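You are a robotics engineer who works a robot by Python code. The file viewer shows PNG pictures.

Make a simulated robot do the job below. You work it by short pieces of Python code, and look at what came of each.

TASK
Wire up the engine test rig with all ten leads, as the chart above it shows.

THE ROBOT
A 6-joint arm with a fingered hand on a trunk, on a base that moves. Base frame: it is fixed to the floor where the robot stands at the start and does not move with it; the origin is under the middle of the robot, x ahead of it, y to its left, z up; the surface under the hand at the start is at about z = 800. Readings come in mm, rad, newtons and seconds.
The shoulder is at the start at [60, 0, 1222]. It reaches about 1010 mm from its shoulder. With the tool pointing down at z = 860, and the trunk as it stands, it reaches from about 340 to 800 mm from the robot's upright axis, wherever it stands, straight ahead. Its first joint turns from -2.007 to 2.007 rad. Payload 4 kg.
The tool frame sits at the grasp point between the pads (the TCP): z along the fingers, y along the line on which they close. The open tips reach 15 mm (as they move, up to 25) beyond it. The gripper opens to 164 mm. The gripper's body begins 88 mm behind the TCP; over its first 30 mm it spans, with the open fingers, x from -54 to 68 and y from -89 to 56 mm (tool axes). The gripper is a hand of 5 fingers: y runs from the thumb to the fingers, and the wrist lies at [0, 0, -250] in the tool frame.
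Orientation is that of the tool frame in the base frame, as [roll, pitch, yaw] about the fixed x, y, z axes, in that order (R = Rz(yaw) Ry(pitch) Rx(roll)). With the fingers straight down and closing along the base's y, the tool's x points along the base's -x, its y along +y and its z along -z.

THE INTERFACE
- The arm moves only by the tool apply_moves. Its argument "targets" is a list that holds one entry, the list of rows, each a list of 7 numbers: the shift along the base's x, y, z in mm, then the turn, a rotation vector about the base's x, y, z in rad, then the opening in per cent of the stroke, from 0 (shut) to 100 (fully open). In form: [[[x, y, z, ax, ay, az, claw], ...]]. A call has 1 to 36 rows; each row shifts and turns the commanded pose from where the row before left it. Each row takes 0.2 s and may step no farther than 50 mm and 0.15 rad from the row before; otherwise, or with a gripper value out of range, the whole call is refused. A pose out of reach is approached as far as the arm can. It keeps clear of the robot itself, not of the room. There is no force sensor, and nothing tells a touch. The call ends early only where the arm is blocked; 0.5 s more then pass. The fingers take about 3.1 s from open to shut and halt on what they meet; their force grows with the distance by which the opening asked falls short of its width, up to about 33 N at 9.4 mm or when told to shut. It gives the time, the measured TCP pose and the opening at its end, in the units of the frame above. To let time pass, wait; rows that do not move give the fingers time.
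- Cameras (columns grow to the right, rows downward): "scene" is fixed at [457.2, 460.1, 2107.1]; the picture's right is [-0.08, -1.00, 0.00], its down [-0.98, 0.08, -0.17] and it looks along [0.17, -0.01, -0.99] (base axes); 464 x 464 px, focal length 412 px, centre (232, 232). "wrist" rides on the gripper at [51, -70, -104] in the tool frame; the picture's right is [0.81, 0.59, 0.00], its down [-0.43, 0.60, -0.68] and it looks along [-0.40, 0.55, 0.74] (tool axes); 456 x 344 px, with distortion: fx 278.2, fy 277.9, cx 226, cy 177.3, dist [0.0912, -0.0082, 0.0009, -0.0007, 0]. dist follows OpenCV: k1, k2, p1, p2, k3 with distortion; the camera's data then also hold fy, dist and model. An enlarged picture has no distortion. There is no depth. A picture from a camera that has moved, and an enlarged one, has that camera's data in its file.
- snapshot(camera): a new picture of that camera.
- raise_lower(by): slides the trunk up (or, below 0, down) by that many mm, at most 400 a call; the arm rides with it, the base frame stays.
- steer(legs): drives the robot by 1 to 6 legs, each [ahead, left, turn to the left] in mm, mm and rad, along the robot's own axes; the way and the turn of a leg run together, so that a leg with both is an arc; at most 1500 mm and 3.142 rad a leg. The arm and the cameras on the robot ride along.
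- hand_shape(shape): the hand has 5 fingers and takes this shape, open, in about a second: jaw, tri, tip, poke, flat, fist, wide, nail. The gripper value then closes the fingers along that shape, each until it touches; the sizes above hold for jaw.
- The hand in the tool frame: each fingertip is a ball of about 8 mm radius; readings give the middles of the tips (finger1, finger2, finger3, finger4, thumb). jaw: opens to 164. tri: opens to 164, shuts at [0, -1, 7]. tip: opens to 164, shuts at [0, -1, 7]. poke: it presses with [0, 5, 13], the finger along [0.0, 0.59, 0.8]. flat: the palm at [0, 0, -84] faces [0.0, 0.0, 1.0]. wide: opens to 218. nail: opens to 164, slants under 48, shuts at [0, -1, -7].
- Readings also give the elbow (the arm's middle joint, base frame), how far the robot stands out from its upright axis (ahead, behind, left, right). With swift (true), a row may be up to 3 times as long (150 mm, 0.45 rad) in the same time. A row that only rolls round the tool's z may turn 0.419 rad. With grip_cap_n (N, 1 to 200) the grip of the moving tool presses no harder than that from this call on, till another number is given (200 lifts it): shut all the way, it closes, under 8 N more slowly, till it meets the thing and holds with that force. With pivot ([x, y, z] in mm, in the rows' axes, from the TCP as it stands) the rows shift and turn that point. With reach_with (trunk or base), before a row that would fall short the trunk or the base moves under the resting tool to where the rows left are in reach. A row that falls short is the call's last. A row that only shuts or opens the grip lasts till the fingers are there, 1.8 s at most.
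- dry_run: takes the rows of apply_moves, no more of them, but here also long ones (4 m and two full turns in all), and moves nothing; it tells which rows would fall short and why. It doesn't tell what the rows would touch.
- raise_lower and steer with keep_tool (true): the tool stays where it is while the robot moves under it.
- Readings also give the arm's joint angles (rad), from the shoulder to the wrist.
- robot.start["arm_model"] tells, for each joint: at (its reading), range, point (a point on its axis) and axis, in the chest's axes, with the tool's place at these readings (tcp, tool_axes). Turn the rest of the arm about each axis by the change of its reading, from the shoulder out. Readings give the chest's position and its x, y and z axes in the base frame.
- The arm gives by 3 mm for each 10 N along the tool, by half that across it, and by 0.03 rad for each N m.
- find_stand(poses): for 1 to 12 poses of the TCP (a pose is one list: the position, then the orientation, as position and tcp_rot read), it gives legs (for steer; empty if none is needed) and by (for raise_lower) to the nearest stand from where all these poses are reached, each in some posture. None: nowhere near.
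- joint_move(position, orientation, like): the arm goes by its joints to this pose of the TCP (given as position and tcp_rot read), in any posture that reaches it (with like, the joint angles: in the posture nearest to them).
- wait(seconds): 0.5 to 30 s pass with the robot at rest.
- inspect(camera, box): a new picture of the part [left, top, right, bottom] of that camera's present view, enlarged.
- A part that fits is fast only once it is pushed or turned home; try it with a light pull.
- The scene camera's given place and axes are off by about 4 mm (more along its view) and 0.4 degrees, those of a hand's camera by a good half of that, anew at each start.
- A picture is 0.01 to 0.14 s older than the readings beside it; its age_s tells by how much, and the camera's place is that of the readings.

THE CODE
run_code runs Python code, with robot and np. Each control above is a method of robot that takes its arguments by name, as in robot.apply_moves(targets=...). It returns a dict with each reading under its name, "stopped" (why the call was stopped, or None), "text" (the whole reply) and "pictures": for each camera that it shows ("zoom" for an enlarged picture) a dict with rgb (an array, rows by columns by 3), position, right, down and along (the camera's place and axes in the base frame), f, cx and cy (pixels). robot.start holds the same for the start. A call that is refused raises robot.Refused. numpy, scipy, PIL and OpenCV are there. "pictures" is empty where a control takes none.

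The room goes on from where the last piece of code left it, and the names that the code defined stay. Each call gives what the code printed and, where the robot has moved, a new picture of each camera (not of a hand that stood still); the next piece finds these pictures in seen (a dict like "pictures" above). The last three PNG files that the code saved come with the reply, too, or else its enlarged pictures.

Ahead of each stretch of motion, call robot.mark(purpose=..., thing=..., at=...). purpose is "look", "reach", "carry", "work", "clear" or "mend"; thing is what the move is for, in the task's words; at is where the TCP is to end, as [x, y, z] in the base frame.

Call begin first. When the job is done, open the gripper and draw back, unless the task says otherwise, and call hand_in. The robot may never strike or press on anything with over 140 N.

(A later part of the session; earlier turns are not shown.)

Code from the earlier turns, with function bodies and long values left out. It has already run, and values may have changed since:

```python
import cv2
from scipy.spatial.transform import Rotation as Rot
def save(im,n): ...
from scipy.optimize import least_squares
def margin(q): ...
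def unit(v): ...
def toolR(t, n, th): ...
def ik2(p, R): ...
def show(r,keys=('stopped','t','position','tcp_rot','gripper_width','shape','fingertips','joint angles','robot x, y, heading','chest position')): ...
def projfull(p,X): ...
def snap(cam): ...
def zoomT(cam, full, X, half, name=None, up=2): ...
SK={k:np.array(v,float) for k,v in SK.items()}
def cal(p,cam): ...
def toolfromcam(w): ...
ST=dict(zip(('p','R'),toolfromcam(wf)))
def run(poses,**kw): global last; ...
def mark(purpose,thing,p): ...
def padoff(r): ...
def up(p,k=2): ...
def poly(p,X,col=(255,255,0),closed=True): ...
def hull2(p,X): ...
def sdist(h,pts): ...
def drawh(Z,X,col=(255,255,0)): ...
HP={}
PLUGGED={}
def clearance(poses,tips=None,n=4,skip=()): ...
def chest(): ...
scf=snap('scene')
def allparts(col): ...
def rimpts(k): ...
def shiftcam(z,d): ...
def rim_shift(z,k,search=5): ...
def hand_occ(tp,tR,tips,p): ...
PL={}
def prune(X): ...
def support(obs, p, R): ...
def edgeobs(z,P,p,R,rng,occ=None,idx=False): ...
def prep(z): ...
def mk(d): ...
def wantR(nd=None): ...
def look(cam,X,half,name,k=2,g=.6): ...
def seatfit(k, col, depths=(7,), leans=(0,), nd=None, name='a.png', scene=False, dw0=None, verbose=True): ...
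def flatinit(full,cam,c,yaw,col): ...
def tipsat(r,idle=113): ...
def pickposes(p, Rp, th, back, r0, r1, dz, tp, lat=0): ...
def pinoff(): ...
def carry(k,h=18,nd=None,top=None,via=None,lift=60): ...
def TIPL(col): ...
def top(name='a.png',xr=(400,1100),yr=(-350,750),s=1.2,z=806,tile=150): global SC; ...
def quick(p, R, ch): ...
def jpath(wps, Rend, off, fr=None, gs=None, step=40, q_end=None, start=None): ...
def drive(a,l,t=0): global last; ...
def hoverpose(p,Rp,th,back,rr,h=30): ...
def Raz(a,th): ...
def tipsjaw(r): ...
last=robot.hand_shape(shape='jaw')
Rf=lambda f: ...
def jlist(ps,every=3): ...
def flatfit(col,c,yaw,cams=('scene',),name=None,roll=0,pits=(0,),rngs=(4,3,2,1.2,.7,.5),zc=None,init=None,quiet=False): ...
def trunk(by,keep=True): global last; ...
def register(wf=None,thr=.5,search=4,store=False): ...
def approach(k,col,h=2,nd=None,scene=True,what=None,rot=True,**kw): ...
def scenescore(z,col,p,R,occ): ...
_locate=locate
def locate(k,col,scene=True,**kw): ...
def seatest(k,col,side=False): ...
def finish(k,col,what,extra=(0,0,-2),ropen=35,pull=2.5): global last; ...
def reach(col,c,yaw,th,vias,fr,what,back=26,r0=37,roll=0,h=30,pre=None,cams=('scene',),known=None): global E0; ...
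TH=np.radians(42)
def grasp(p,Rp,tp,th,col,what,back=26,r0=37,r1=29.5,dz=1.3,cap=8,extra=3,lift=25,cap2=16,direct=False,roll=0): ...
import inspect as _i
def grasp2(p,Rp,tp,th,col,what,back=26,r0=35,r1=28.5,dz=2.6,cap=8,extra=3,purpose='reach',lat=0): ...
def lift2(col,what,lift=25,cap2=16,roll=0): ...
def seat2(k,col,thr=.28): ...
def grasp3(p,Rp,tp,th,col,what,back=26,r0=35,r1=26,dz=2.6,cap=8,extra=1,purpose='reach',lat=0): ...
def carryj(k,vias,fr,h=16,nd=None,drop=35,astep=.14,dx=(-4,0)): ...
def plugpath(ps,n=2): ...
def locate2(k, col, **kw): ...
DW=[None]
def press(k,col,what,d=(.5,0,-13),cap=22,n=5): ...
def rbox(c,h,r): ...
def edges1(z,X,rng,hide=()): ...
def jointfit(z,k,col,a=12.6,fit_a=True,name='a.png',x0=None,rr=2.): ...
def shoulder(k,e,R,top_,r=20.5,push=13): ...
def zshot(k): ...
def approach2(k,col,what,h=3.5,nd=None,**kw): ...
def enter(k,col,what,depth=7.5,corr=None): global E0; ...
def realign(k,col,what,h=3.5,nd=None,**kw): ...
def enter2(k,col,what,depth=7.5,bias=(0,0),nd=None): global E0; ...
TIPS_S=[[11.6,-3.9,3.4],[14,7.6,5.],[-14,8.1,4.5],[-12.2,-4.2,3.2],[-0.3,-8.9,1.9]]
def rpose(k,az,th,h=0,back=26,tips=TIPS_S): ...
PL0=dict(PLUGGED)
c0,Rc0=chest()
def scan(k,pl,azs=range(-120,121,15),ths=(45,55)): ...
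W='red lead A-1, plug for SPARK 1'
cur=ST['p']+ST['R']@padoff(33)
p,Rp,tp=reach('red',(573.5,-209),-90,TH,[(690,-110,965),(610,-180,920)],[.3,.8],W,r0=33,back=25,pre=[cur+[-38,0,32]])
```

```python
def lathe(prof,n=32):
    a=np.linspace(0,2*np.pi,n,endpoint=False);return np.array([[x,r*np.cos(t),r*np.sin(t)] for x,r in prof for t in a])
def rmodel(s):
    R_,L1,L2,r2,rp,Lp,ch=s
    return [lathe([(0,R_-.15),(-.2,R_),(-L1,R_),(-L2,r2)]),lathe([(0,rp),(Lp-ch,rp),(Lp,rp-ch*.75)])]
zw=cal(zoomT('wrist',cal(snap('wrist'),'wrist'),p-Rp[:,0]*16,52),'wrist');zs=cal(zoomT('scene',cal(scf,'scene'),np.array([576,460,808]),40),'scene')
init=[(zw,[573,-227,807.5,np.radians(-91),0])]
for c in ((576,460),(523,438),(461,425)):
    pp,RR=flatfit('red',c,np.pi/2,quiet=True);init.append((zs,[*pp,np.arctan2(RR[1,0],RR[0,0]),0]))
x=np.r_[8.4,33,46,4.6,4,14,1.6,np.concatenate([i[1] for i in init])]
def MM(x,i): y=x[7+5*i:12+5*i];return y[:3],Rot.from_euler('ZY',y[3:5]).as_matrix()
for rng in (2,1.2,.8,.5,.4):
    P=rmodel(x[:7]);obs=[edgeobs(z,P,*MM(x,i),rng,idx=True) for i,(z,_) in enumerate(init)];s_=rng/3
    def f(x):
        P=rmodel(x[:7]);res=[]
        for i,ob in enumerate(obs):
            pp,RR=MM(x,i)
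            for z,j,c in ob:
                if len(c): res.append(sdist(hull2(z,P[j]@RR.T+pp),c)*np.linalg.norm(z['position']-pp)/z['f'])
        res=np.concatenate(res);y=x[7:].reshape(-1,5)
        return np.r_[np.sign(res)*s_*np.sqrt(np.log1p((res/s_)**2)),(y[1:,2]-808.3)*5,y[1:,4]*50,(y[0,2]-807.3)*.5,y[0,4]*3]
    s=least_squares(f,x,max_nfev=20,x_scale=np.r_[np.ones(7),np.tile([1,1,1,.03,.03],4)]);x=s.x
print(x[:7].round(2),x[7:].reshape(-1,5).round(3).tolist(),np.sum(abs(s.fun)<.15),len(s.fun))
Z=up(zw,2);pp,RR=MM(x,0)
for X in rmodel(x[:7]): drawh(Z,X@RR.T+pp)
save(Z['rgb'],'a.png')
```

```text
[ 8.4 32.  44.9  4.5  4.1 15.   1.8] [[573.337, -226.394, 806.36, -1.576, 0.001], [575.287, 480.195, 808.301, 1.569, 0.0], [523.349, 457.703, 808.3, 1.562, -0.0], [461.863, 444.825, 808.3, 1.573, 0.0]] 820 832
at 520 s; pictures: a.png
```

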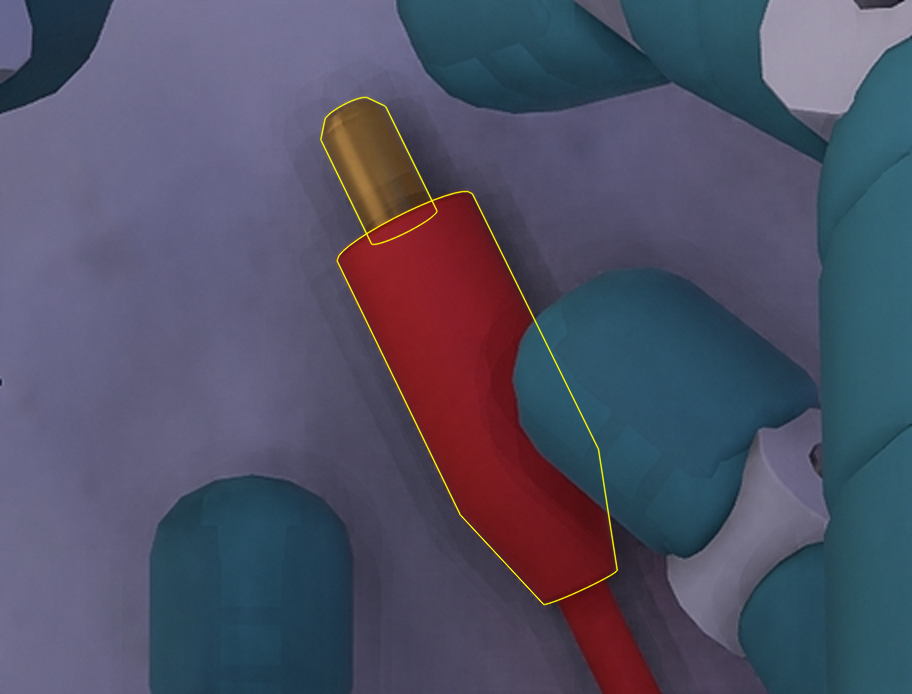

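```python
RBODY,RPIN=rmodel(np.array([8.4,32,44.9,4.5,4.07,15,1.8])*.995)
def TIPL(col): return 15 if col in('red','black') else 11
def flatinit(full,cam,c,yaw,col):
    return cal(zoomT(cam,cal(full,cam),[c[0],c[1],808],50 if col in('red','black') else 40),cam)
p,Rp=flatfit('red',(573.3,-206.4),-np.pi/2,cams=('wrist',),name='b.png');tp,tR=toolfromcam(snap('wrist'))
ok=grasp3(p,Rp,tp,TH,'red',W,back=24,r0=33,r1=23.5,dz=1.3)
if ok: lift2('red',W,cap2=12);print(PL['p'])
else: look('wrist',p-Rp[:,0]*16,45,'a.png',1,.6)
```

```text
flat red [ 573.2 -226.3  807. ] yaw -90.3 pitch 0.1 roll -0.0 q 173 173
t 528.1 err [0.6 1.3 1.6] rot mrad [ 2.5  8.  -2.9] w 22.7 q [0.536, 0.443, 0.0, 1.991, -1.194, 0.667, -1.145]
fingertips [[7.7, -2.7, 2.0], [13.2, 8.9, 5.4], [-13.0, 10.1, 4.4], [-9.3, -3.6, 0.6], [0.9, -13.1, 2.6]]
squeeze on: True
t 529.5 err [-0.4  0.4  2.3] rot mrad [ 3.5  8.  -1.9] w 21.0 q [0.538, 0.394, 0.0, 1.984, -1.129, 0.688, -1.229]
fingertips [[6.9, -1.9, 1.3], [13.2, 8.3, 4.9], [-12.9, 8.4, 4.3], [-7.4, -2.5, 1.2], [0.2, -11.7, 3.9]]
theta 38.6 yaw -0.7 roll 0.1 q 82/82 tips [-23.6 -13.4   6.8] [-23.7  12.7   7.2] [-8.4 -0.5 20. ] dw [ 0. -0. -0.] []
[ 573.4 -233.5  838.8]
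at 530 s; pictures: scene, wrist, b.png, a.png
```

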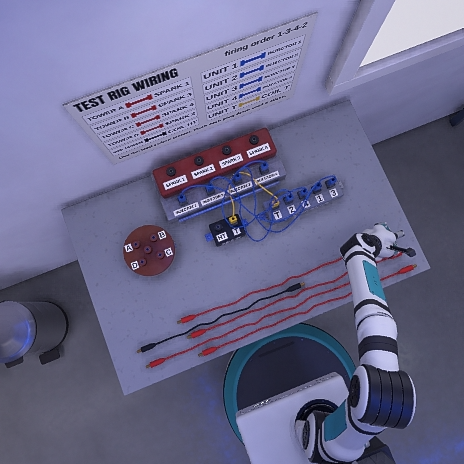

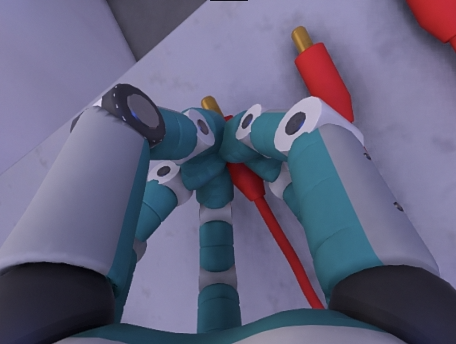

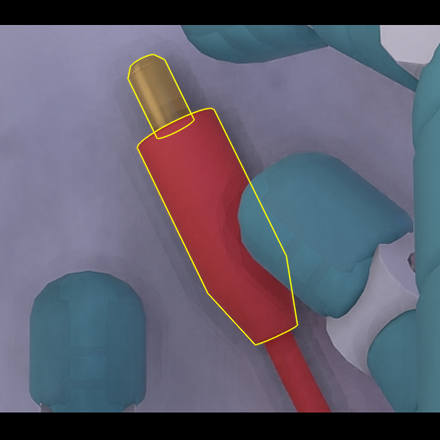

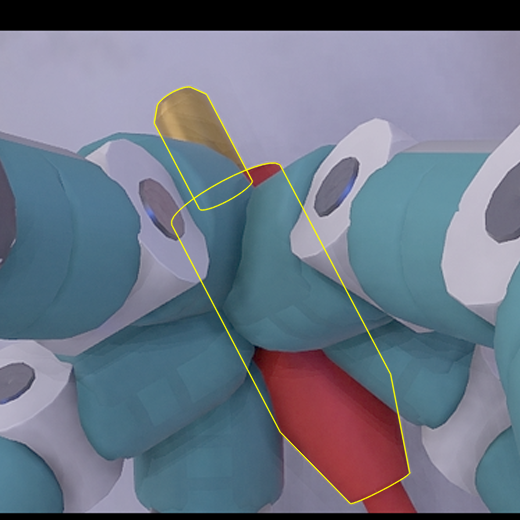

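```python
def tipsT():
    tp,tR=toolfromcam(snap('wrist'));return np.array(last['fingertips'])@tR.T+tp
print(tipsT()[1:3])
p0=ST['p'].copy();R=ST['R']
ps=[(p0-[0,0,z],R,0) for z in (6,15,23,28,31,32)]
mark('mend',W,ps[-1][0]);r=run(ps,grip_cap_n=3);show(r,('fingertips',));print(tipsT()[1:3])
locate(None,'red',scene=False,ths=(-4,3));print(PL['p'])
```

```text
[[ 559.9 -209.5  844.1]
 [ 586.  -209.3  844.3]]
t 533.6 err [1.7 1.2 3.2] rot mrad [ 3.5  8.  -3.9] w 19.6 q [0.536, 0.454, 0.0, 1.99, -1.206, 0.663, -1.129]
fingertips [[10.6, -4.6, 4.1], [12.9, 9.5, 4.7], [-13.2, 8.9, 5.3], [-13.5, -4.6, 4.3], [0.3, -14.9, 5.6]]
[[ 560.6 -207.8  813. ]
 [ 586.7 -208.9  812.8]]
theta 42.6 yaw -0.8 roll -0.0 q 77/77 tips [-25.  -12.7   5.7] [-23.8  13.4   5.7] [-6.3 -0.4 21.6] dw [ 0. -0. -0.] []
[ 573.4 -232.5  807.1]
at 534 s; pictures: scene, wrist, a.png
```

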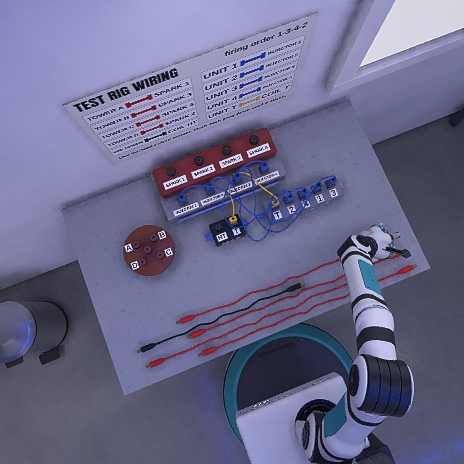

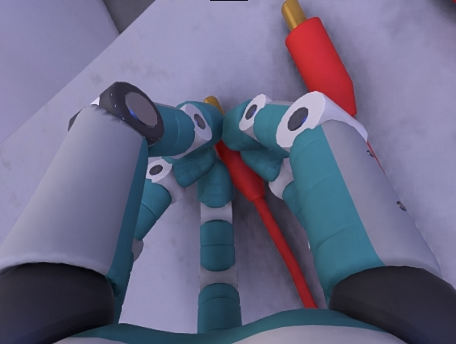

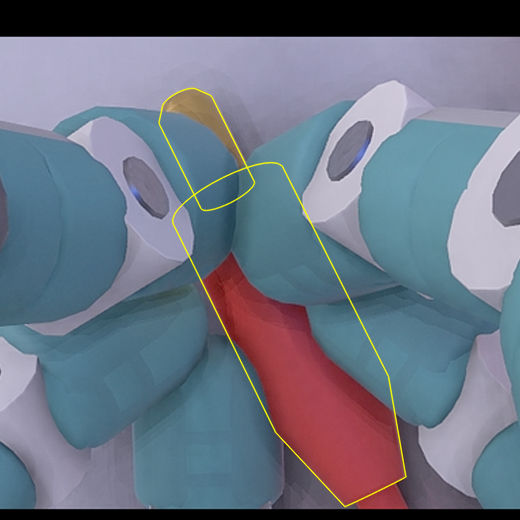

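```python
p0=ST['p'].copy()
ps=[(p0-[0,0,z],R,0) for z in (2.5,5.5,8,9)]
mark('mend',W,ps[-1][0]);r=run(ps,grip_cap_n=3);show(r,('fingertips',));print(tipsT()[1:3])
locate(None,'red',scene=False,ths=(-4,3));print(PL['p'])
```

```text
t 535.2 err [0.1 1.  8.4] rot mrad [-0.5  7.  -1.8] w 18.4 q [0.534, 0.466, 0.0, 1.99, -1.22, 0.66, -1.11]
fingertips [[10.7, -6.7, 3.6], [13.9, 5.0, 2.4], [-12.5, 7.0, 3.6], [-11.6, -6.3, 3.8], [0.3, -14.9, 5.6]]
[[ 558.  -208.4  814.9]
 [ 584.4 -207.9  812.6]]
theta 45.3 yaw -1.7 roll 0.0 q 72/72 tips [-24.8 -13.2   4.7] [-24.6  13.2   2.4] [-8.1 -0.1 16.6] dw [-0.  0.  0.] []
[ 571.7 -232.5  808.7]
at 536 s; pictures: scene, wrist, a.png
```

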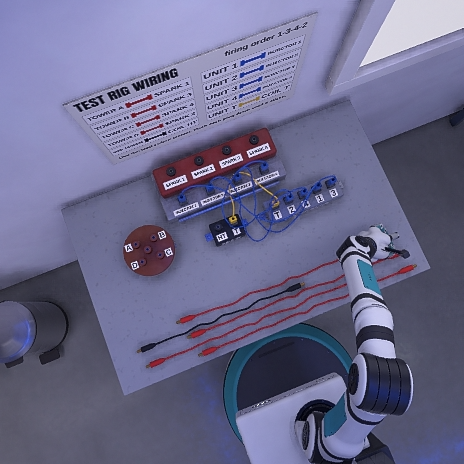

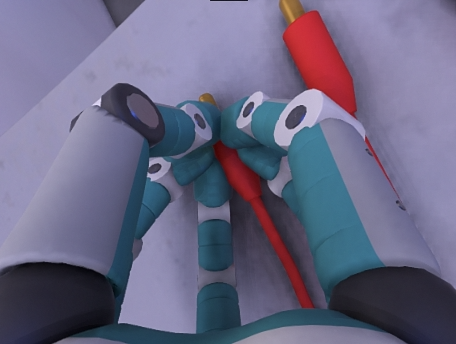

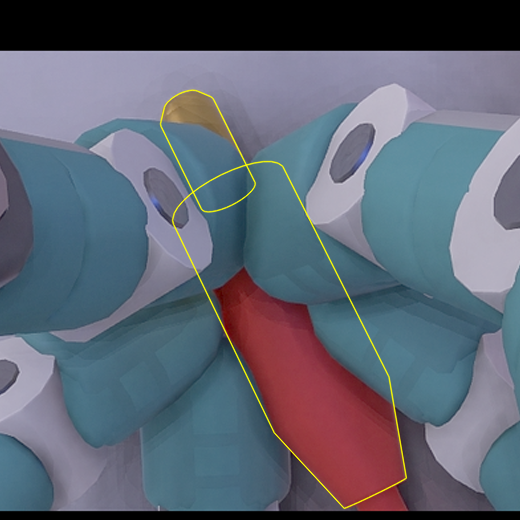

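```python
p0=ST['p'].copy()
ps=[(p0+[0,0,z],R,0) for z in (2,7,16,28,38,41)]
mark('carry',W,ps[-1][0]);r=run(ps,grip_cap_n=12);show(r,('fingertips',))
locate(None,'red',scene=False,ths=(-4,3,8));print(PL['p'])
def ndof(az): return [-np.cos(np.radians(az)),-np.sin(np.radians(az)),0]
ps,J=carryj('S1',[(600,-150,930),(700,60,1060),(860,290,1085)],[.12,.5,.9],h=20,nd=ndof(-12),dx=(-6,0));plugpath(ps);jlist(ps,3)
```

```text
t 537.4 err [-1.  -0.9  1.5] rot mrad [ 4.5  9.  -3.9] w 17.8 q [0.538, 0.394, 0.0, 1.984, -1.129, 0.688, -1.227]
fingertips [[7.4, -3.5, 3.3], [13.4, 6.5, 5.8], [-12.9, 6.3, 5.6], [-8.0, -3.3, 2.0], [0.2, -12.6, 4.2]]
theta 39.9 yaw -0.4 roll -0.0 q 81/81 tips [-22.5 -13.3   5.6] [-22.3  13.    5.9] [-8.8 -0.1 19.1] dw [-0.  0.  0.] []
[ 572.1 -234.2  840. ]
{'err': np.float64(0.0), 'margin': np.float64(0.2), 'j6min': np.float64(0.54), 'dq': np.float64(0.2), 'end': [-0.28, 0.72, 0.0, 1.19, -0.75, 0.54, 1.0]} 24 [('plugI1', (27.0, 'f5', 22)), ('S1', (35.9, 'f5', 22)), ('cover', (40.0, 'f5', 22)), ('wall', (52.7, 'f2', 22))] seated: [('S1', (3.7, 'f5', 0)), ('plugI1', (4.8, 'f5', 0)), ('cover', (7.0, 'f5', 0)), ('I1', (34.1, 'f5', 0))]
[ 577. -239.  855.] [-0. -1.  0.]
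[ 595. -194.  915.] [-0.1 -1.   0. ]
[ 621. -136.  953.] [-0.2 -1.  -0.1]
[650. -73. 985.] [-0.2 -0.9 -0.3]
[ 680.  -11. 1018.] [-0.2 -0.9 -0.4]
[ 716.   54. 1039.] [-0.2 -0.8 -0.6]
[ 761.  124. 1040.] [-0.1 -0.6 -0.8]
[ 807.  194. 1043.] [-0.1 -0.5 -0.9]
[ 854.  264. 1046.] [-0.  -0.2 -1. ]
[ 914.  301. 1019.] [-0.  -0.1 -1. ]
[977. 326. 981.] [-0. -0. -1.]
[998. 333. 946.] [-0.  0. -1.]
[999. 333. 937.] [-0.  0. -1.]
0 [0.52, 0.35, 2.01, -1.13, 0.67, -1.16] 0.0
3 [0.4, 0.11, 2.1, -1.04, 0.66, -0.91] 0.0
6 [0.25, -0.04, 2.12, -0.87, 0.62, -0.65] 0.0
9 [0.06, -0.12, 2.11, -0.94, 0.61, -0.15] 0.0
12 [-0.1, -0.0, 1.95, -0.81, 0.62, 0.18] 0.0
15 [-0.22, 0.14, 1.76, -0.77, 0.58, 0.56] 0.0
18 [-0.28, 0.39, 1.51, -0.78, 0.55, 0.86] 0.0
21 [-0.28, 0.69, 1.19, -0.71, 0.57, 0.95] 0.0
at 538 s; pictures: scene, wrist, a.png
```

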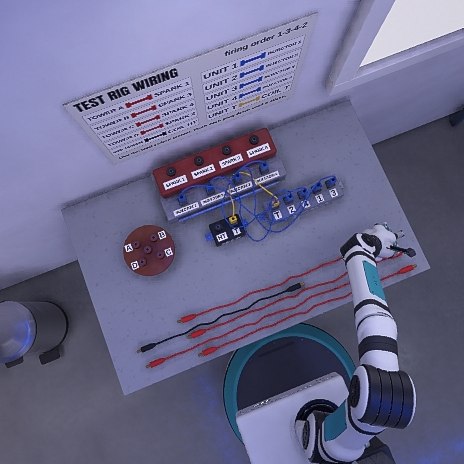

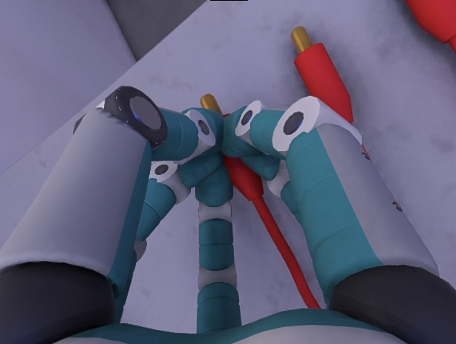

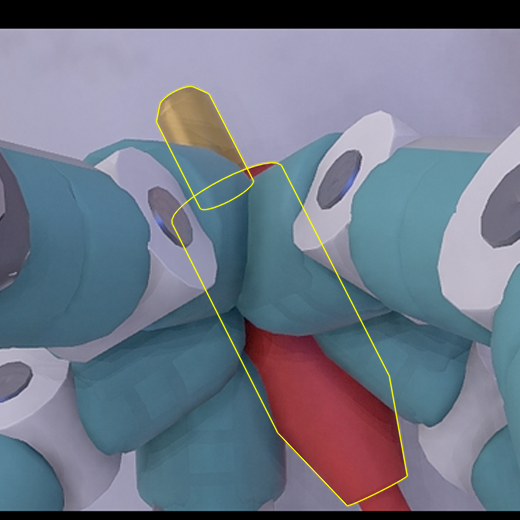

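```python
ND=ndof(-20)
ps,J=carryj('S1',[(605,-150,925),(715,60,1050),(865,295,1080)],[.12,.5,.9],h=20,nd=ND,dx=(-6,2));plugpath(ps,4)
assert J['margin']>.1
mark('carry',W,ps[-1][0]);r=run(ps);show(r,('fingertips',))
PL['dw']=np.zeros(3);locate2('S1','red',ths=(-4,3,10,17))
top('c.png',xr=(440,1080),yr=(-100,700),s=1.4,z=880)
```

```text
{'err': np.float64(0.0), 'margin': np.float64(0.27), 'j6min': np.float64(0.67), 'dq': np.float64(0.19), 'end': [-0.31, 0.78, 0.0, 1.1, -0.83, 0.68, 1.16]} 24 [('plugI1', (32.3, 'f5', 22)), ('S1', (35.9, 'f5', 22)), ('cover', (39.9, 'f5', 22)), ('wall', (49.5, 'f2', 22))] seated: [('S1', (3.7, 'f5', 0)), ('cover', (6.9, 'f5', 0)), ('plugI1', (12.0, 'f5', 0)), ('I1', (36.3, 'f5', 0))]
[ 578. -239.  854.] [-0. -1.  0.]
[ 628. -135.  947.] [-0.2 -1.  -0.1]
[ 690.  -12. 1009.] [-0.2 -0.9 -0.4]
[ 768.  123. 1032.] [-0.2 -0.6 -0.7]
[ 856.  265. 1041.] [-0.1 -0.3 -1. ]
[978. 329. 980.] [-0. -0. -1.]
[999. 333. 937.] [-0.  0. -1.]
t 543.1 err [-1.3  1.1 -0. ] rot mrad [-3.3  0.1  3.2] w 17.8 q [-0.311, 0.759, 0.0, 1.124, -0.829, 0.672, 1.161]
fingertips [[7.4, -3.5, 3.3], [13.4, 6.5, 5.8], [-12.9, 7.8, 5.2], [-7.6, -2.7, 1.2], [0.3, -10.6, 3.9]]
reg ['S1'] own rim [ 0.7 -0.5  1.8] 0.78
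scene s 3.0 score 903 at 0 689
theta 39.6 yaw -1.4 roll -0.1 q 78/79 tips [-22.8 -13.1   6. ] [-23.5  13.2   5.6] [-10.5  -0.3  18.3] dw [ 2.6 -2.   0.5] []
  tip-sock [ 0.7 -0.7 19.7] lean [-0.7 -0.9] twist -19.8 pin-sock [-4.3  1.8 57.9]
at 549 s; pictures: scene, wrist, a.png, b.png, c.png
```

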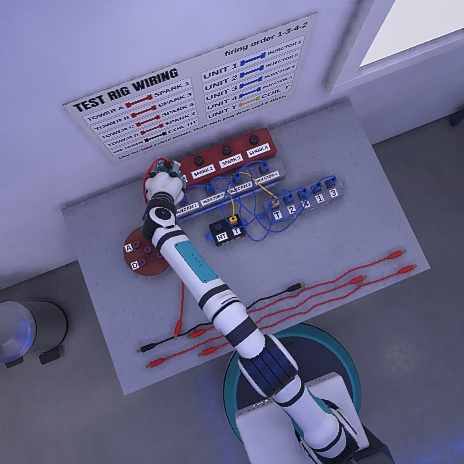

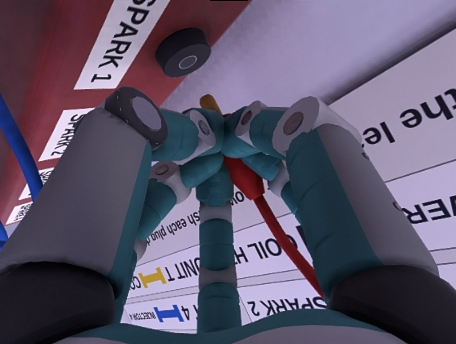

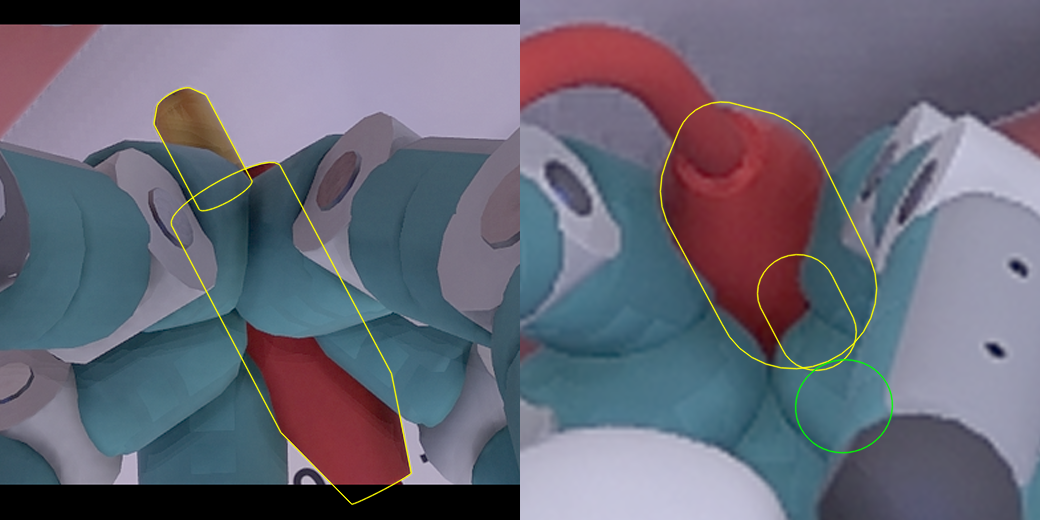

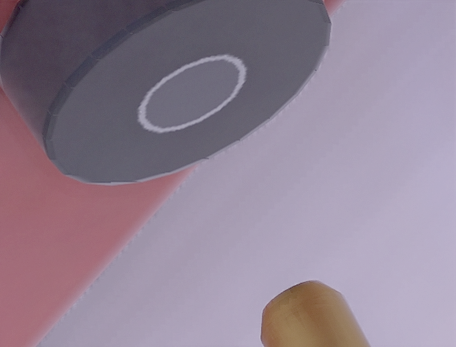

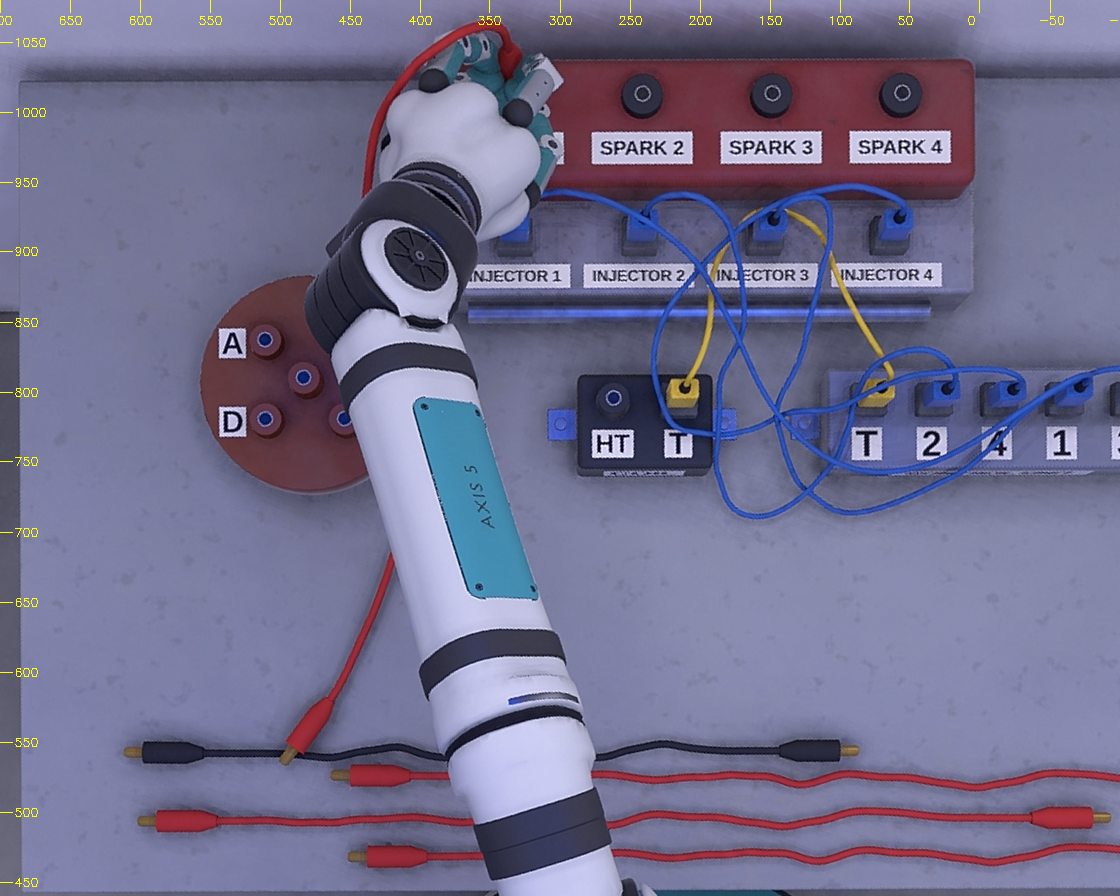

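```python
approach2('S1','red',W,h=3.5,nd=ND,ths=(0,4))
```

```text
{'err': np.float64(0.0), 'margin': np.float64(0.75), 'j6min': np.float64(0.64), 'dq': np.float64(0.03), 'end': [-0.31, 0.77, 0.0, 1.15, -0.88, 0.64, 1.24]} [('S1', (21.6, 'f5', 3)), ('plugI1', (22.3, 'f5', 3)), ('cover', (24.7, 'f5', 3)), ('wall', (49.9, 'f2', 0))]
t 550.4 err [-1.5  0.2  2.5] rot mrad [-6.3 -2.6  9.4] w 17.8 q [-0.311, 0.761, 0.0, 1.168, -0.88, 0.628, 1.232]
fingertips [[7.4, -3.5, 3.3], [13.4, 6.5, 5.8], [-12.9, 7.8, 5.2], [-7.6, -2.7, 1.2], [0.3, -10.6, 3.9]]
reg ['S1'] own rim [0.7 0.3 1. ] 0.78
scene s 4.0 score 889 at 0 685
theta 39.8 yaw -1.4 roll -0.0 q 78/78 tips [-22.8 -13.2   6. ] [-23.6  13.1   5.6] [-10.6  -0.4  18.4] dw [ 3.6 -2.  -0.4] []
  tip-sock [ 0.2 -1.3  3.9] lean [ 0.1 -0.3] twist -19.9 pin-sock [-5.3  1.  42.1]
at 553 s; pictures: scene, wrist, a.png, b.png
```

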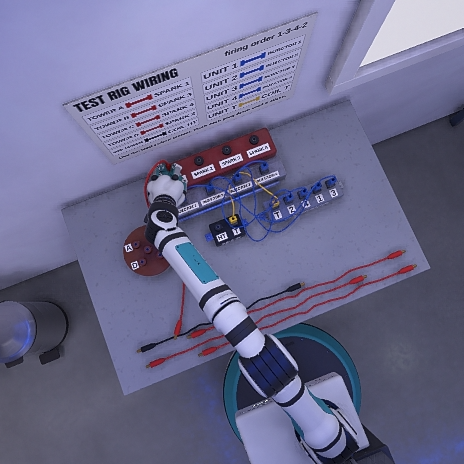

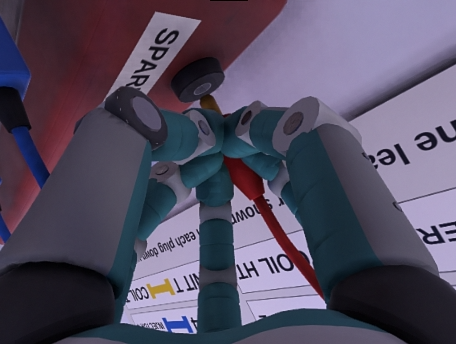

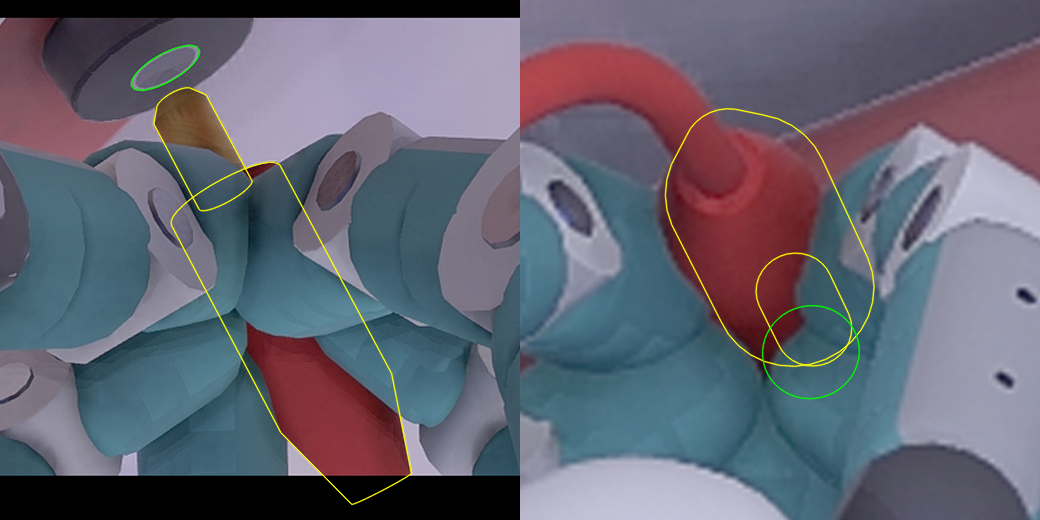

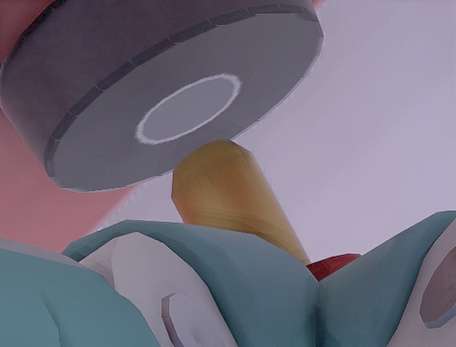

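```python
def edgescore(z,p,R,col):
    prep(z);P=RBODY@R.T+p;h=hull2(z,P);sc=z['f']/np.linalg.norm(z['position']-p)
    e=np.roll(h,-1,0)-h;L=np.linalg.norm(e,axis=1);cs=np.r_[0,np.cumsum(L)];s=np.linspace(0,cs[-1],160,endpoint=False);j=np.searchsorted(cs,s,'right')-1
    pts=h[j]+e[j]*((s-cs[j])/(L[j]+1e-9))[:,None];n=np.stack([e[j,1],-e[j,0]],1)/(L[j,None]+1e-9)
    rear=projfull(z,p-44.7*R[:,0])[0];ok=np.linalg.norm(pts-rear,axis=1)>6.5*sc
    smp=lambda q:cv2.remap(z['feat'],(q[:,:1]-.5).astype(np.float32),(q[:,1:]-.5).astype(np.float32),cv2.INTER_LINEAR)[:,0]
    vi,vo=smp(pts-n*.45*sc),smp(pts+n*.45*sc);ch=lambda v:v/(v.sum(1,keepdims=True)+30)
    if col=='red': g=np.clip(ch(vi)[:,0]-ch(vo)[:,0],0,.2)
    else: g=np.clip(np.log((vo.sum(1)+30)/(vi.sum(1)+30)),0,.4)/2
    teal=z['occ'][np.clip((pts+n*.8*sc)[:,1].astype(int),0,z['occ'].shape[0]-1),np.clip((pts+n*.8*sc)[:,0].astype(int),0,z['occ'].shape[1]-1)]
    return float((g*ok*np.where(teal,.3,1)).sum())
def locate3(k,col,srange=4,use=True,**kw):
    wf=snap('wrist');dw,ks=register(wf,thr=.45,search=3.5)
    z=cal(zoomT('wrist',cal(wf,'wrist'),SK[k],25),'wrist');d,sc=rim_shift(z,k,3.5)
    if k not in ks: dw=d if sc>.28 else PL['dw']
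    print('reg',ks,dw,'own rim',d,round(sc,2))
    kw1=dict(kw);kw1.update(name=None,quiet=True);_locate(k,col,scene=False,rim=False,dw0=dw,**kw1)
    w=cal(PL['wf'],'wrist');sd=unit(SK[k]-w['position']);z=cal(zoomT('scene',cal(scf,'scene'),PL['p']-12*PL['R'][:,0],40),'scene')
    S=np.arange(-srange,srange+.1,.5);sc=np.array([edgescore(z,PL['p']+s*sd,PL['R'],col) for s in S]);s=S[sc.argmax()]
    print('scene s',s,sc.round(1).tolist(),'sd',sd.round(2).tolist())
    if use is not True: s=use
    elif sc.max()<2: s=0
    _locate(k,col,scene=False,rim=False,dw0=dw+s*sd,rngs=(.6,.5),name=None,quiet=False)
    ims=[]
    for z in (shiftcam(cal(zoomT('wrist',cal(PL['wf'],'wrist'),PL['p']-PL['R'][:,0]*10,50),'wrist'),PL['dw']),z):
        p,R=PL['p'],PL['R'];Z=dict(z);Z['rgb']=np.clip((z['rgb']/255.)**.6*255,0,255).astype(np.uint8);u,v=projfull(Z,p-R[:,0]*10)[0];h=int((42 if not ims else 28)*z['f']/np.linalg.norm(z['position']-p));kf=520/(2*h)
        M=np.array([[kf,0,260-kf*(u-.5)-.5],[0,kf,260-kf*(v-.5)-.5]]);Z['rgb']=cv2.warpAffine(Z['rgb'],M,(520,520),flags=cv2.INTER_CUBIC);Z.update(f=z['f']*kf,cx=260+kf*(z['cx']-u),cy=260+kf*(z['cy']-v))
        for X in allparts(col)[:1 if ims else 2]: drawh(Z,X@R.T+p)
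        if ims: poly(Z,RBODY[-32:]@R.T+p,(0,255,255))
        poly(Z,rimpts(k),(0,255,0));ims.append(Z['rgb'])
    save(np.hstack(ims),'a.png');look('wrist',SK[k]+[0,0,6],18,'b.png',1,.5)
locate3('S1','red')
```

```text
reg ['S1'] [0.7 0.3 1. ] own rim [0.7 0.3 1. ] 0.77
scene s 4.0 [0.4, 0.4, 0.5, 0.5, 0.5, 0.7, 0.8, 1.0, 1.3, 1.7, 2.0, 2.4, 2.6, 2.8, 2.7, 2.9, 2.9] sd [0.73, -0.59, -0.34]
theta 39.6 yaw -1.3 roll -0.0 q 78/78 tips [-22.8 -13.2   6. ] [-23.5  13.1   5.7] [-10.5  -0.4  18.4] dw [ 3.6 -2.  -0.4] []
  tip-sock [ 0.2 -1.2  3.9] lean [ 0.  -0.2] twist -19.8 pin-sock [-5.3  1.  42.1]
at 557 s; pictures: a.png, b.png
```

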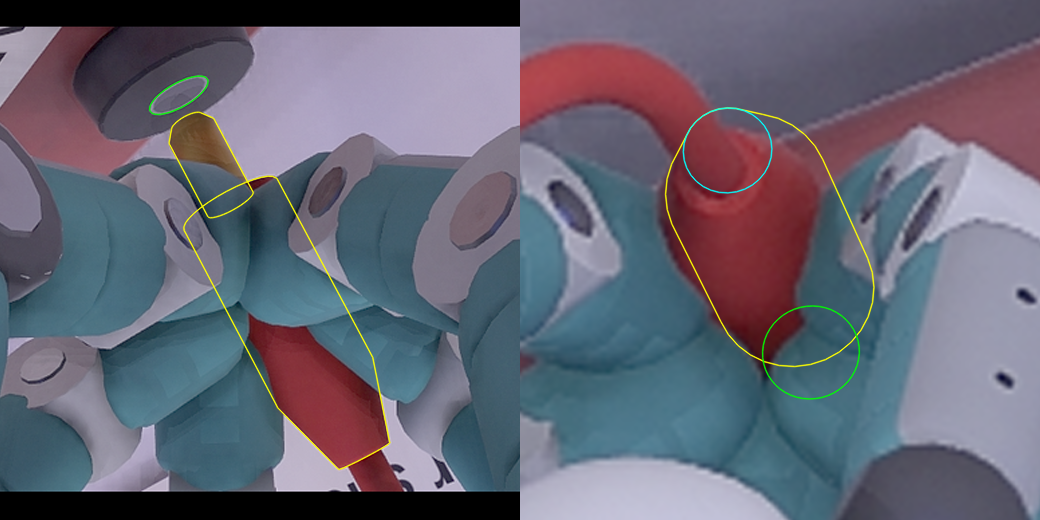

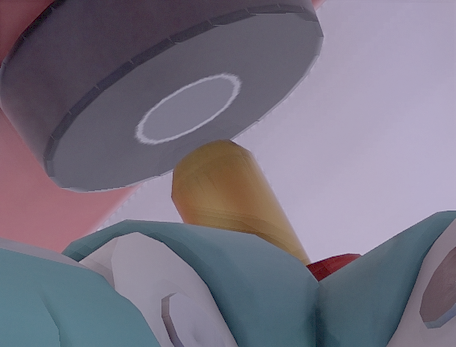

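```python
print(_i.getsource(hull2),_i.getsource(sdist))
def edgescore(z,p,R,col):
    prep(z);P=RBODY@R.T+p;h=hull2(z,P);sc=z['f']/np.linalg.norm(z['position']-p)
    def outline(h,N):
        e=np.roll(h,-1,0)-h;L=np.linalg.norm(e,axis=1);cs=np.r_[0,np.cumsum(L)];s=np.linspace(0,cs[-1],N,endpoint=False);j=np.searchsorted(cs,s,'right')-1
        pts=h[j]+e[j]*((s-cs[j])/(L[j]+1e-9))[:,None];n=np.stack([e[j,1],-e[j,0]],1)/(L[j,None]+1e-9)
        return pts,n*np.sign(((pts-h.mean(0))*n).sum(1))[:,None]
    smp=lambda q:cv2.remap(z['feat'],(q[:,:1]-.5).astype(np.float32),(q[:,1:]-.5).astype(np.float32),cv2.INTER_LINEAR)[:,0]
    pts,n=outline(h,160);rear=projfull(z,p-44.7*R[:,0])[0];ok=np.linalg.norm(pts-rear,axis=1)>6*sc
    ok&=np.linalg.norm(pts-projfull(z,p-30*R[:,0])[0],axis=1)<10.5*sc
    vi,vo=smp(pts-n*.4*sc),smp(pts+n*.4*sc);ch=lambda v:v/(v.sum(1,keepdims=True)+30)
    g=np.clip(ch(vi)[:,0]-ch(vo)[:,0],0,.12) if col=='red' else np.clip(np.log((vo.sum(1)+30)/(vi.sum(1)+30)),0,.3)/2.5
    pts,n=outline(hull2(z,RBODY[-32:]@R.T+p),48);vi,vo=smp(pts-n*.4*sc),smp(pts+n*.4*sc)
    g2=np.clip(np.log((vi.sum(1)+30)/(vo.sum(1)+30)),-.05,.15)*((projfull(z,p)[0]-rear)@n.T>0)
    return float((g*ok).sum()+1.5*g2.sum())
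locate3('S1','red')
```

```text
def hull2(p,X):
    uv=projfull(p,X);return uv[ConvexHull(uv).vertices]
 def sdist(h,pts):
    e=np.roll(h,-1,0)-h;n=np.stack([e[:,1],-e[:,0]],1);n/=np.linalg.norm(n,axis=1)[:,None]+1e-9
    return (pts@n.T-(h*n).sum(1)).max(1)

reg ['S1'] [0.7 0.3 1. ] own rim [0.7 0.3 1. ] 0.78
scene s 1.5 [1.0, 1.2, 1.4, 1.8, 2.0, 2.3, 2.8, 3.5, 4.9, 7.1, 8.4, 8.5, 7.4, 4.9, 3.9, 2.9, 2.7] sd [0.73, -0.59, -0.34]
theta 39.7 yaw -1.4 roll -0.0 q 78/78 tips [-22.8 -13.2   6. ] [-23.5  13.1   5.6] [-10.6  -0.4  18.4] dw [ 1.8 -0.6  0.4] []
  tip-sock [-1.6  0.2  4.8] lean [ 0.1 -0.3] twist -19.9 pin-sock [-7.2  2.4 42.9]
at 561 s; pictures: a.png, b.png
```

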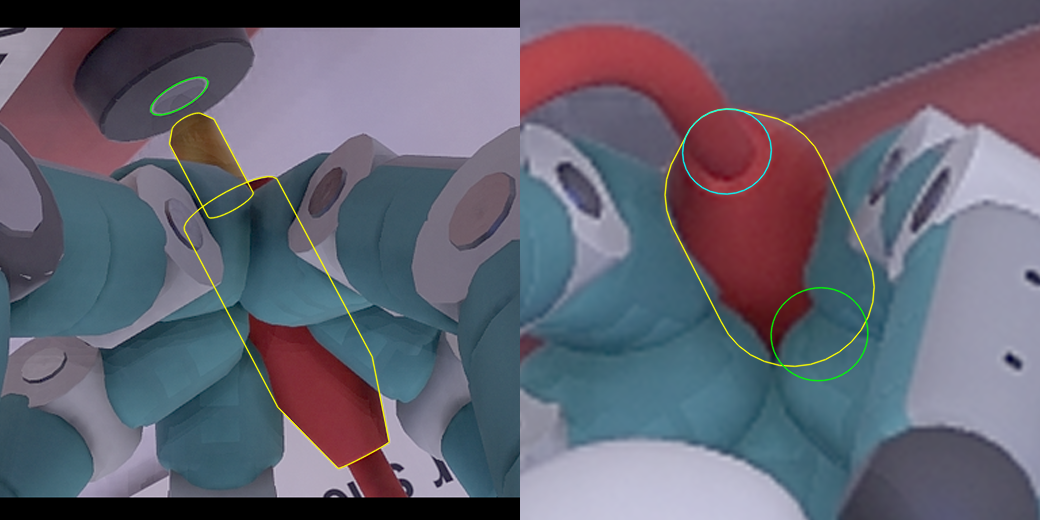

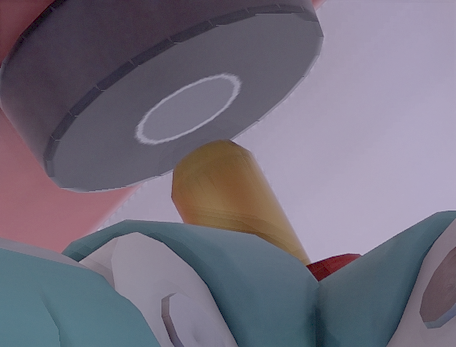

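```python
enter2('S1','red',W,depth=10,nd=ND,bias=(.15,-.1))
```

```text
t 562.8 err [-1.2  1.   1.6] rot mrad [-5.8 -4.6 11. ] w 16.6 q [-0.307, 0.782, 0.0, 1.169, -0.902, 0.607, 1.265]
fingertips [[9.7, -3.2, 4.3], [12.8, 9.1, 5.8], [-12.6, 10.4, 5.8], [-10.9, -3.9, 3.8], [0.6, -13.8, 4.5]]
gives [ 0.2  0.8 -1. ]
theta 48.1 yaw -3.9 roll 0.0 q 49/52 tips [-28.4 -12.7   4.9] [-27.6  12.7   3.9] [-13.3  -1.5  22.8] dw [ 1.8 -0.6  0.4] []
  tip-sock [  7.1  -3.  -12.6] lean [ 7.2 -5.1] twist -20.0 pin-sock [-2.3  2.4 29.2]
at 563 s; pictures: scene, wrist, a.png, b.png
```

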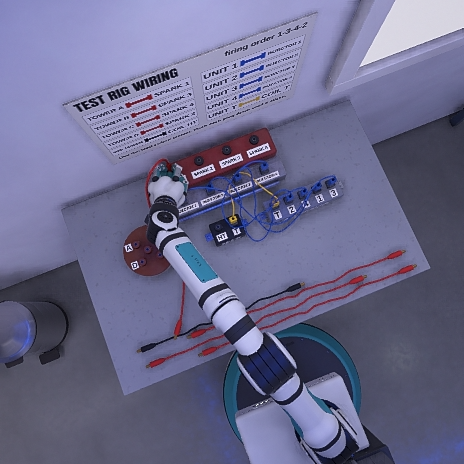

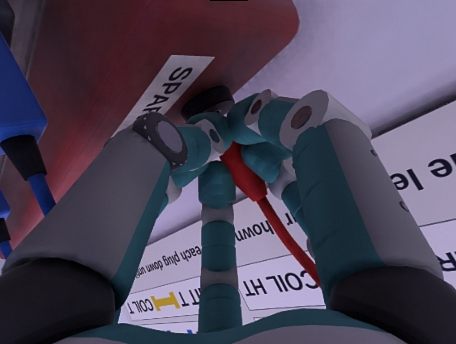

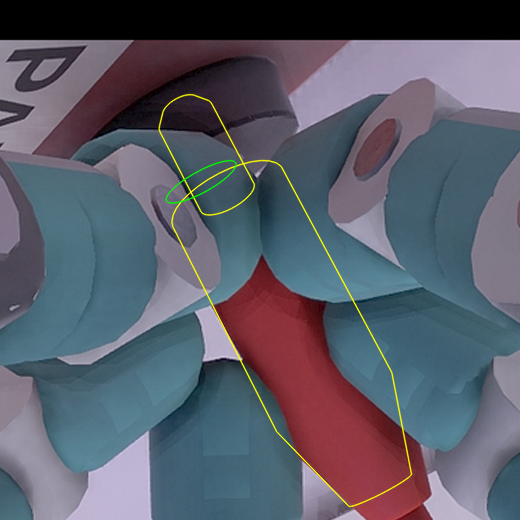

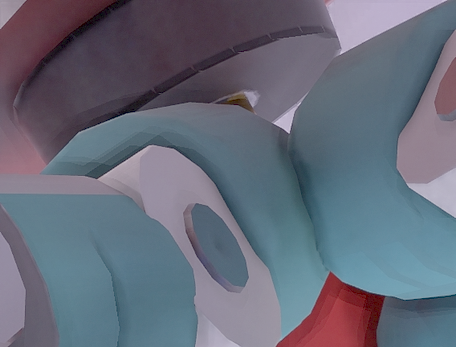

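```python
def rseat(k,col,nd,depths=(3,7,11,15),dw=None,name='a.png',scene=True):
    wf=snap('wrist');tp,tR=toolfromcam(wf);ft=np.array(last['fingertips']);c=SK[k]+[0,0,25];L=15;dw=DW[0] if dw is None else dw
    zw=cal(zoomT('wrist',cal(wf,'wrist'),c,52),'wrist');prep(zw);zw=shiftcam(zw,dw);zc=cal(zoomT('scene',cal(scf,'scene'),c,40),'scene')
    occ=hand_occ(tp+dw,tR,ft,c);P=allparts(col);R0=wantR(nd);best=None
    def M(x):
        R=Rot.from_rotvec([-x[2],x[1],0]).as_matrix()@R0
        return SK[k]+[x[3],x[4],0]-R[:,0]*(L-x[0]),R
    for dp in depths:
      for a,b in ((0,0),(.07,0),(-.07,0),(0,.07),(0,-.07)):
        x=np.array([dp,a,b,0,0.])
        for rng in (2.5,2,1.2,.7,.5):
            S=support([o for z in ([zw,zc] if scene and rng<1.5 else [zw]) for o in edgeobs(z,P,*M(x),rng,occ)],*M(x));s_=rng/3
            if not S: break
            def f(x):
                p,R=M(x);res=np.concatenate([((projfull(z,X@R.T+p)-cc)*n).sum(1)*np.linalg.norm(z['position']-p)/z['f'] for z,X,n,cc in S])
                return np.r_[np.sign(res)*s_*np.sqrt(np.log1p((res/s_)**2)),x[1:3]*2,x[3:]*.7]
            s=least_squares(f,x,x_scale=[1,.03,.03,1,1],max_nfev=15);x=s.x
        q=np.sum(abs(s.fun[:-4])<.17);es=edgescore(zc,*M(x),col) if scene else 0
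        if best is None or q+3*es>best[0]: best=(q+3*es,q,len(s.fun)-4,x,es)
    _,q,n,x,es=best;p,R=M(x);F=ft@tR.T+tp+dw;PL.update(p=p,R=R,tp=tp+dw,tR=tR,dw=dw,depth=x[0],pin=(F[1]+F[2])/2,tip=p+R[:,0]*L);HP.update(p=tR.T@(p-tp-dw),R=tR.T@R,col=col)
    print('depth %.1f of 15; top leans X %.1f Y %.1f; mouth off'%(x[0],*np.degrees(x[1:3])),x[3:],'q',q,n,'scene %.1f'%es,'tips',*[R.T@(F[i]-p) for i in (1,2,4)])
    ims=[]
    for z in (zw,zc):
        Z=dict(z);Z['rgb']=np.clip((z['rgb']/255.)**.6*255,0,255).astype(np.uint8);u,v=projfull(Z,p-R[:,0]*18)[0];h=int((42 if not ims else 28)*z['f']/np.linalg.norm(z['position']-p));kf=520/(2*h)
        Mx=np.array([[kf,0,260-kf*(u-.5)-.5],[0,kf,260-kf*(v-.5)-.5]]);Z['rgb']=cv2.warpAffine(Z['rgb'],Mx,(520,520),flags=cv2.INTER_CUBIC);Z.update(f=z['f']*kf,cx=260+kf*(z['cx']-u),cy=260+kf*(z['cy']-v))
        drawh(Z,RBODY@R.T+p)
        if ims: poly(Z,RBODY[-32:]@R.T+p,(0,255,255))
        poly(Z,rimpts(k),(0,255,0));ims.append(Z['rgb'])
    if name: save(np.hstack(ims),name)
    return x
x=rseat('S1','red',ND)
```

```text
depth 4.3 of 15; top leans X 17.8 Y -11.4; mouth off [0.7 0.3] q 73 112 scene 0.8 tips [-13.7 -15.9  13.9] [-16.4   9.4  13.5] [ 6.8 -2.5 22.6]
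at 563 s; pictures: a.png
```

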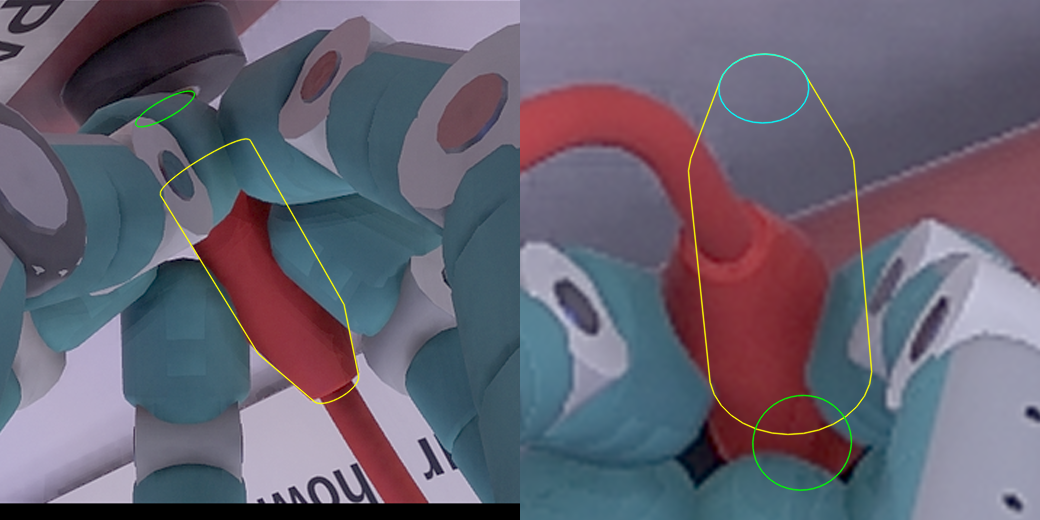

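```python
def outline(h,N):
    e=np.roll(h,-1,0)-h;L=np.linalg.norm(e,axis=1);cs=np.r_[0,np.cumsum(L)];s=np.linspace(0,cs[-1],N,endpoint=False);j=np.searchsorted(cs,s,'right')-1
    return h[j]+e[j]*((s-cs[j])/(L[j]+1e-9))[:,None],np.stack([e[j,1],-e[j,0]],1)/(L[j,None]+1e-9)
def smpl(z,q): return cv2.remap(z['feat'],(q[:,:1]-.5).astype(np.float32),(q[:,1:]-.5).astype(np.float32),cv2.INTER_LINEAR)[:,0]
def wscore(z,p,R,col,d=.45):
    sc=z['f']/np.linalg.norm(z['position']-p);pts,n=outline(hull2(z,RBODY@R.T+p),220)
    vi,vo=smpl(z,pts-n*d*sc),smpl(z,pts+n*d*sc);ch=lambda v:v/(v.sum(1,keepdims=True)+30)
    g=np.clip(ch(vi)[:,0]-ch(vo)[:,0],0,.15) if col=='red' else np.clip(np.log((vo.sum(1)+30)/(vi.sum(1)+30)),0,.4)/2.6
    o=np.clip((pts+n*1.2*sc).astype(int),0,[z['occ'].shape[1]-1,z['occ'].shape[0]-1]);near=np.linalg.norm(pts-projfull(z,p-44.7*R[:,0])[0],axis=1)<7*sc
    return float((g*np.where(z['occ'][o[:,1],o[:,0]],.35,1)*np.where(near,2.5,1)).sum())
from scipy.optimize import minimize
def rseat(k,col,nd,dr=(-1,17),dw=None,name='a.png'):
    wf=snap('wrist');tp,tR=toolfromcam(wf);ft=np.array(last['fingertips']);c=SK[k]+[0,0,25];L=15;dw=DW[0] if dw is None else dw
    zw=cal(zoomT('wrist',cal(wf,'wrist'),c,52),'wrist');prep(zw);zw=shiftcam(zw,dw);zc=cal(zoomT('scene',cal(scf,'scene'),c,40),'scene');prep(zc);R0=wantR(nd)
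    def M(x):
        R=Rot.from_rotvec(np.radians([-x[2],x[1],0])).as_matrix()@R0
        return SK[k]+[x[3],x[4],0]-R[:,0]*(L-x[0]),R
    def S(x,d=.45): p,R=M(x);return wscore(zw,p,R,col,d)+edgescore(zc,p,R,col)-.5*(x[3]**2+x[4]**2)
    G=[(S([dp,a,b,0,0],.9),dp,a,b) for dp in np.arange(dr[0],dr[1],1.5) for a in np.arange(-7.5,8,1.5) for b in np.arange(-7.5,8,1.5)];G.sort(reverse=True);best=None
    for g in G[:5]:
        x0=np.array([*g[1:],0,0.]);s=minimize(lambda x:-S(x),x0,method='Nelder-Mead',options=dict(initial_simplex=np.vstack([x0,x0+np.diag([.8,.8,.8,.5,.5])]),maxfev=250,xatol=.05,fatol=.02))
        if best is None or s.fun<best.fun: best=s
    x=best.x;p,R=M(x);F=ft@tR.T+tp+dw;PL.update(p=p,R=R,tp=tp+dw,tR=tR,dw=dw,depth=x[0],pin=(F[1]+F[2])/2,tip=p+R[:,0]*L);HP.update(p=tR.T@(p-tp-dw),R=tR.T@R,col=col)
    print('depth %.1f of 15; top leans X %.1f Y %.1f; mouth off'%tuple(x[:3]),x[3:],'score w %.1f s %.1f'%(wscore(zw,p,R,col),edgescore(zc,p,R,col)),'tips',*[R.T@(F[i]-p) for i in (1,2,4)])
    ims=[]
    for z in (zw,zc):
        Z=dict(z);Z['rgb']=np.clip((z['rgb']/255.)**.6*255,0,255).astype(np.uint8);u,v=projfull(Z,p-R[:,0]*18)[0];h=int((42 if not ims else 28)*z['f']/np.linalg.norm(z['position']-p));kf=520/(2*h)
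        Mx=np.array([[kf,0,260-kf*(u-.5)-.5],[0,kf,260-kf*(v-.5)-.5]]);Z['rgb']=cv2.warpAffine(Z['rgb'],Mx,(520,520),flags=cv2.INTER_CUBIC);Z.update(f=z['f']*kf,cx=260+kf*(z['cx']-u),cy=260+kf*(z['cy']-v))
        drawh(Z,RBODY@R.T+p)
        if ims: poly(Z,RBODY[-32:]@R.T+p,(0,255,255))
        poly(Z,rimpts(k),(0,255,0));ims.append(Z['rgb'])
    if name: save(np.hstack(ims),name)
    return x
x=rseat('S1','red',ND)
```

```text
depth 9.7 of 15; top leans X 4.9 Y -1.6; mouth off [0.7 0.6] score w 11.9 s 6.6 tips [-23.2 -13.4   6.6] [-23.5  12.    5.7] [-4.7 -1.6 20.6]
at 563 s; pictures: a.png
```

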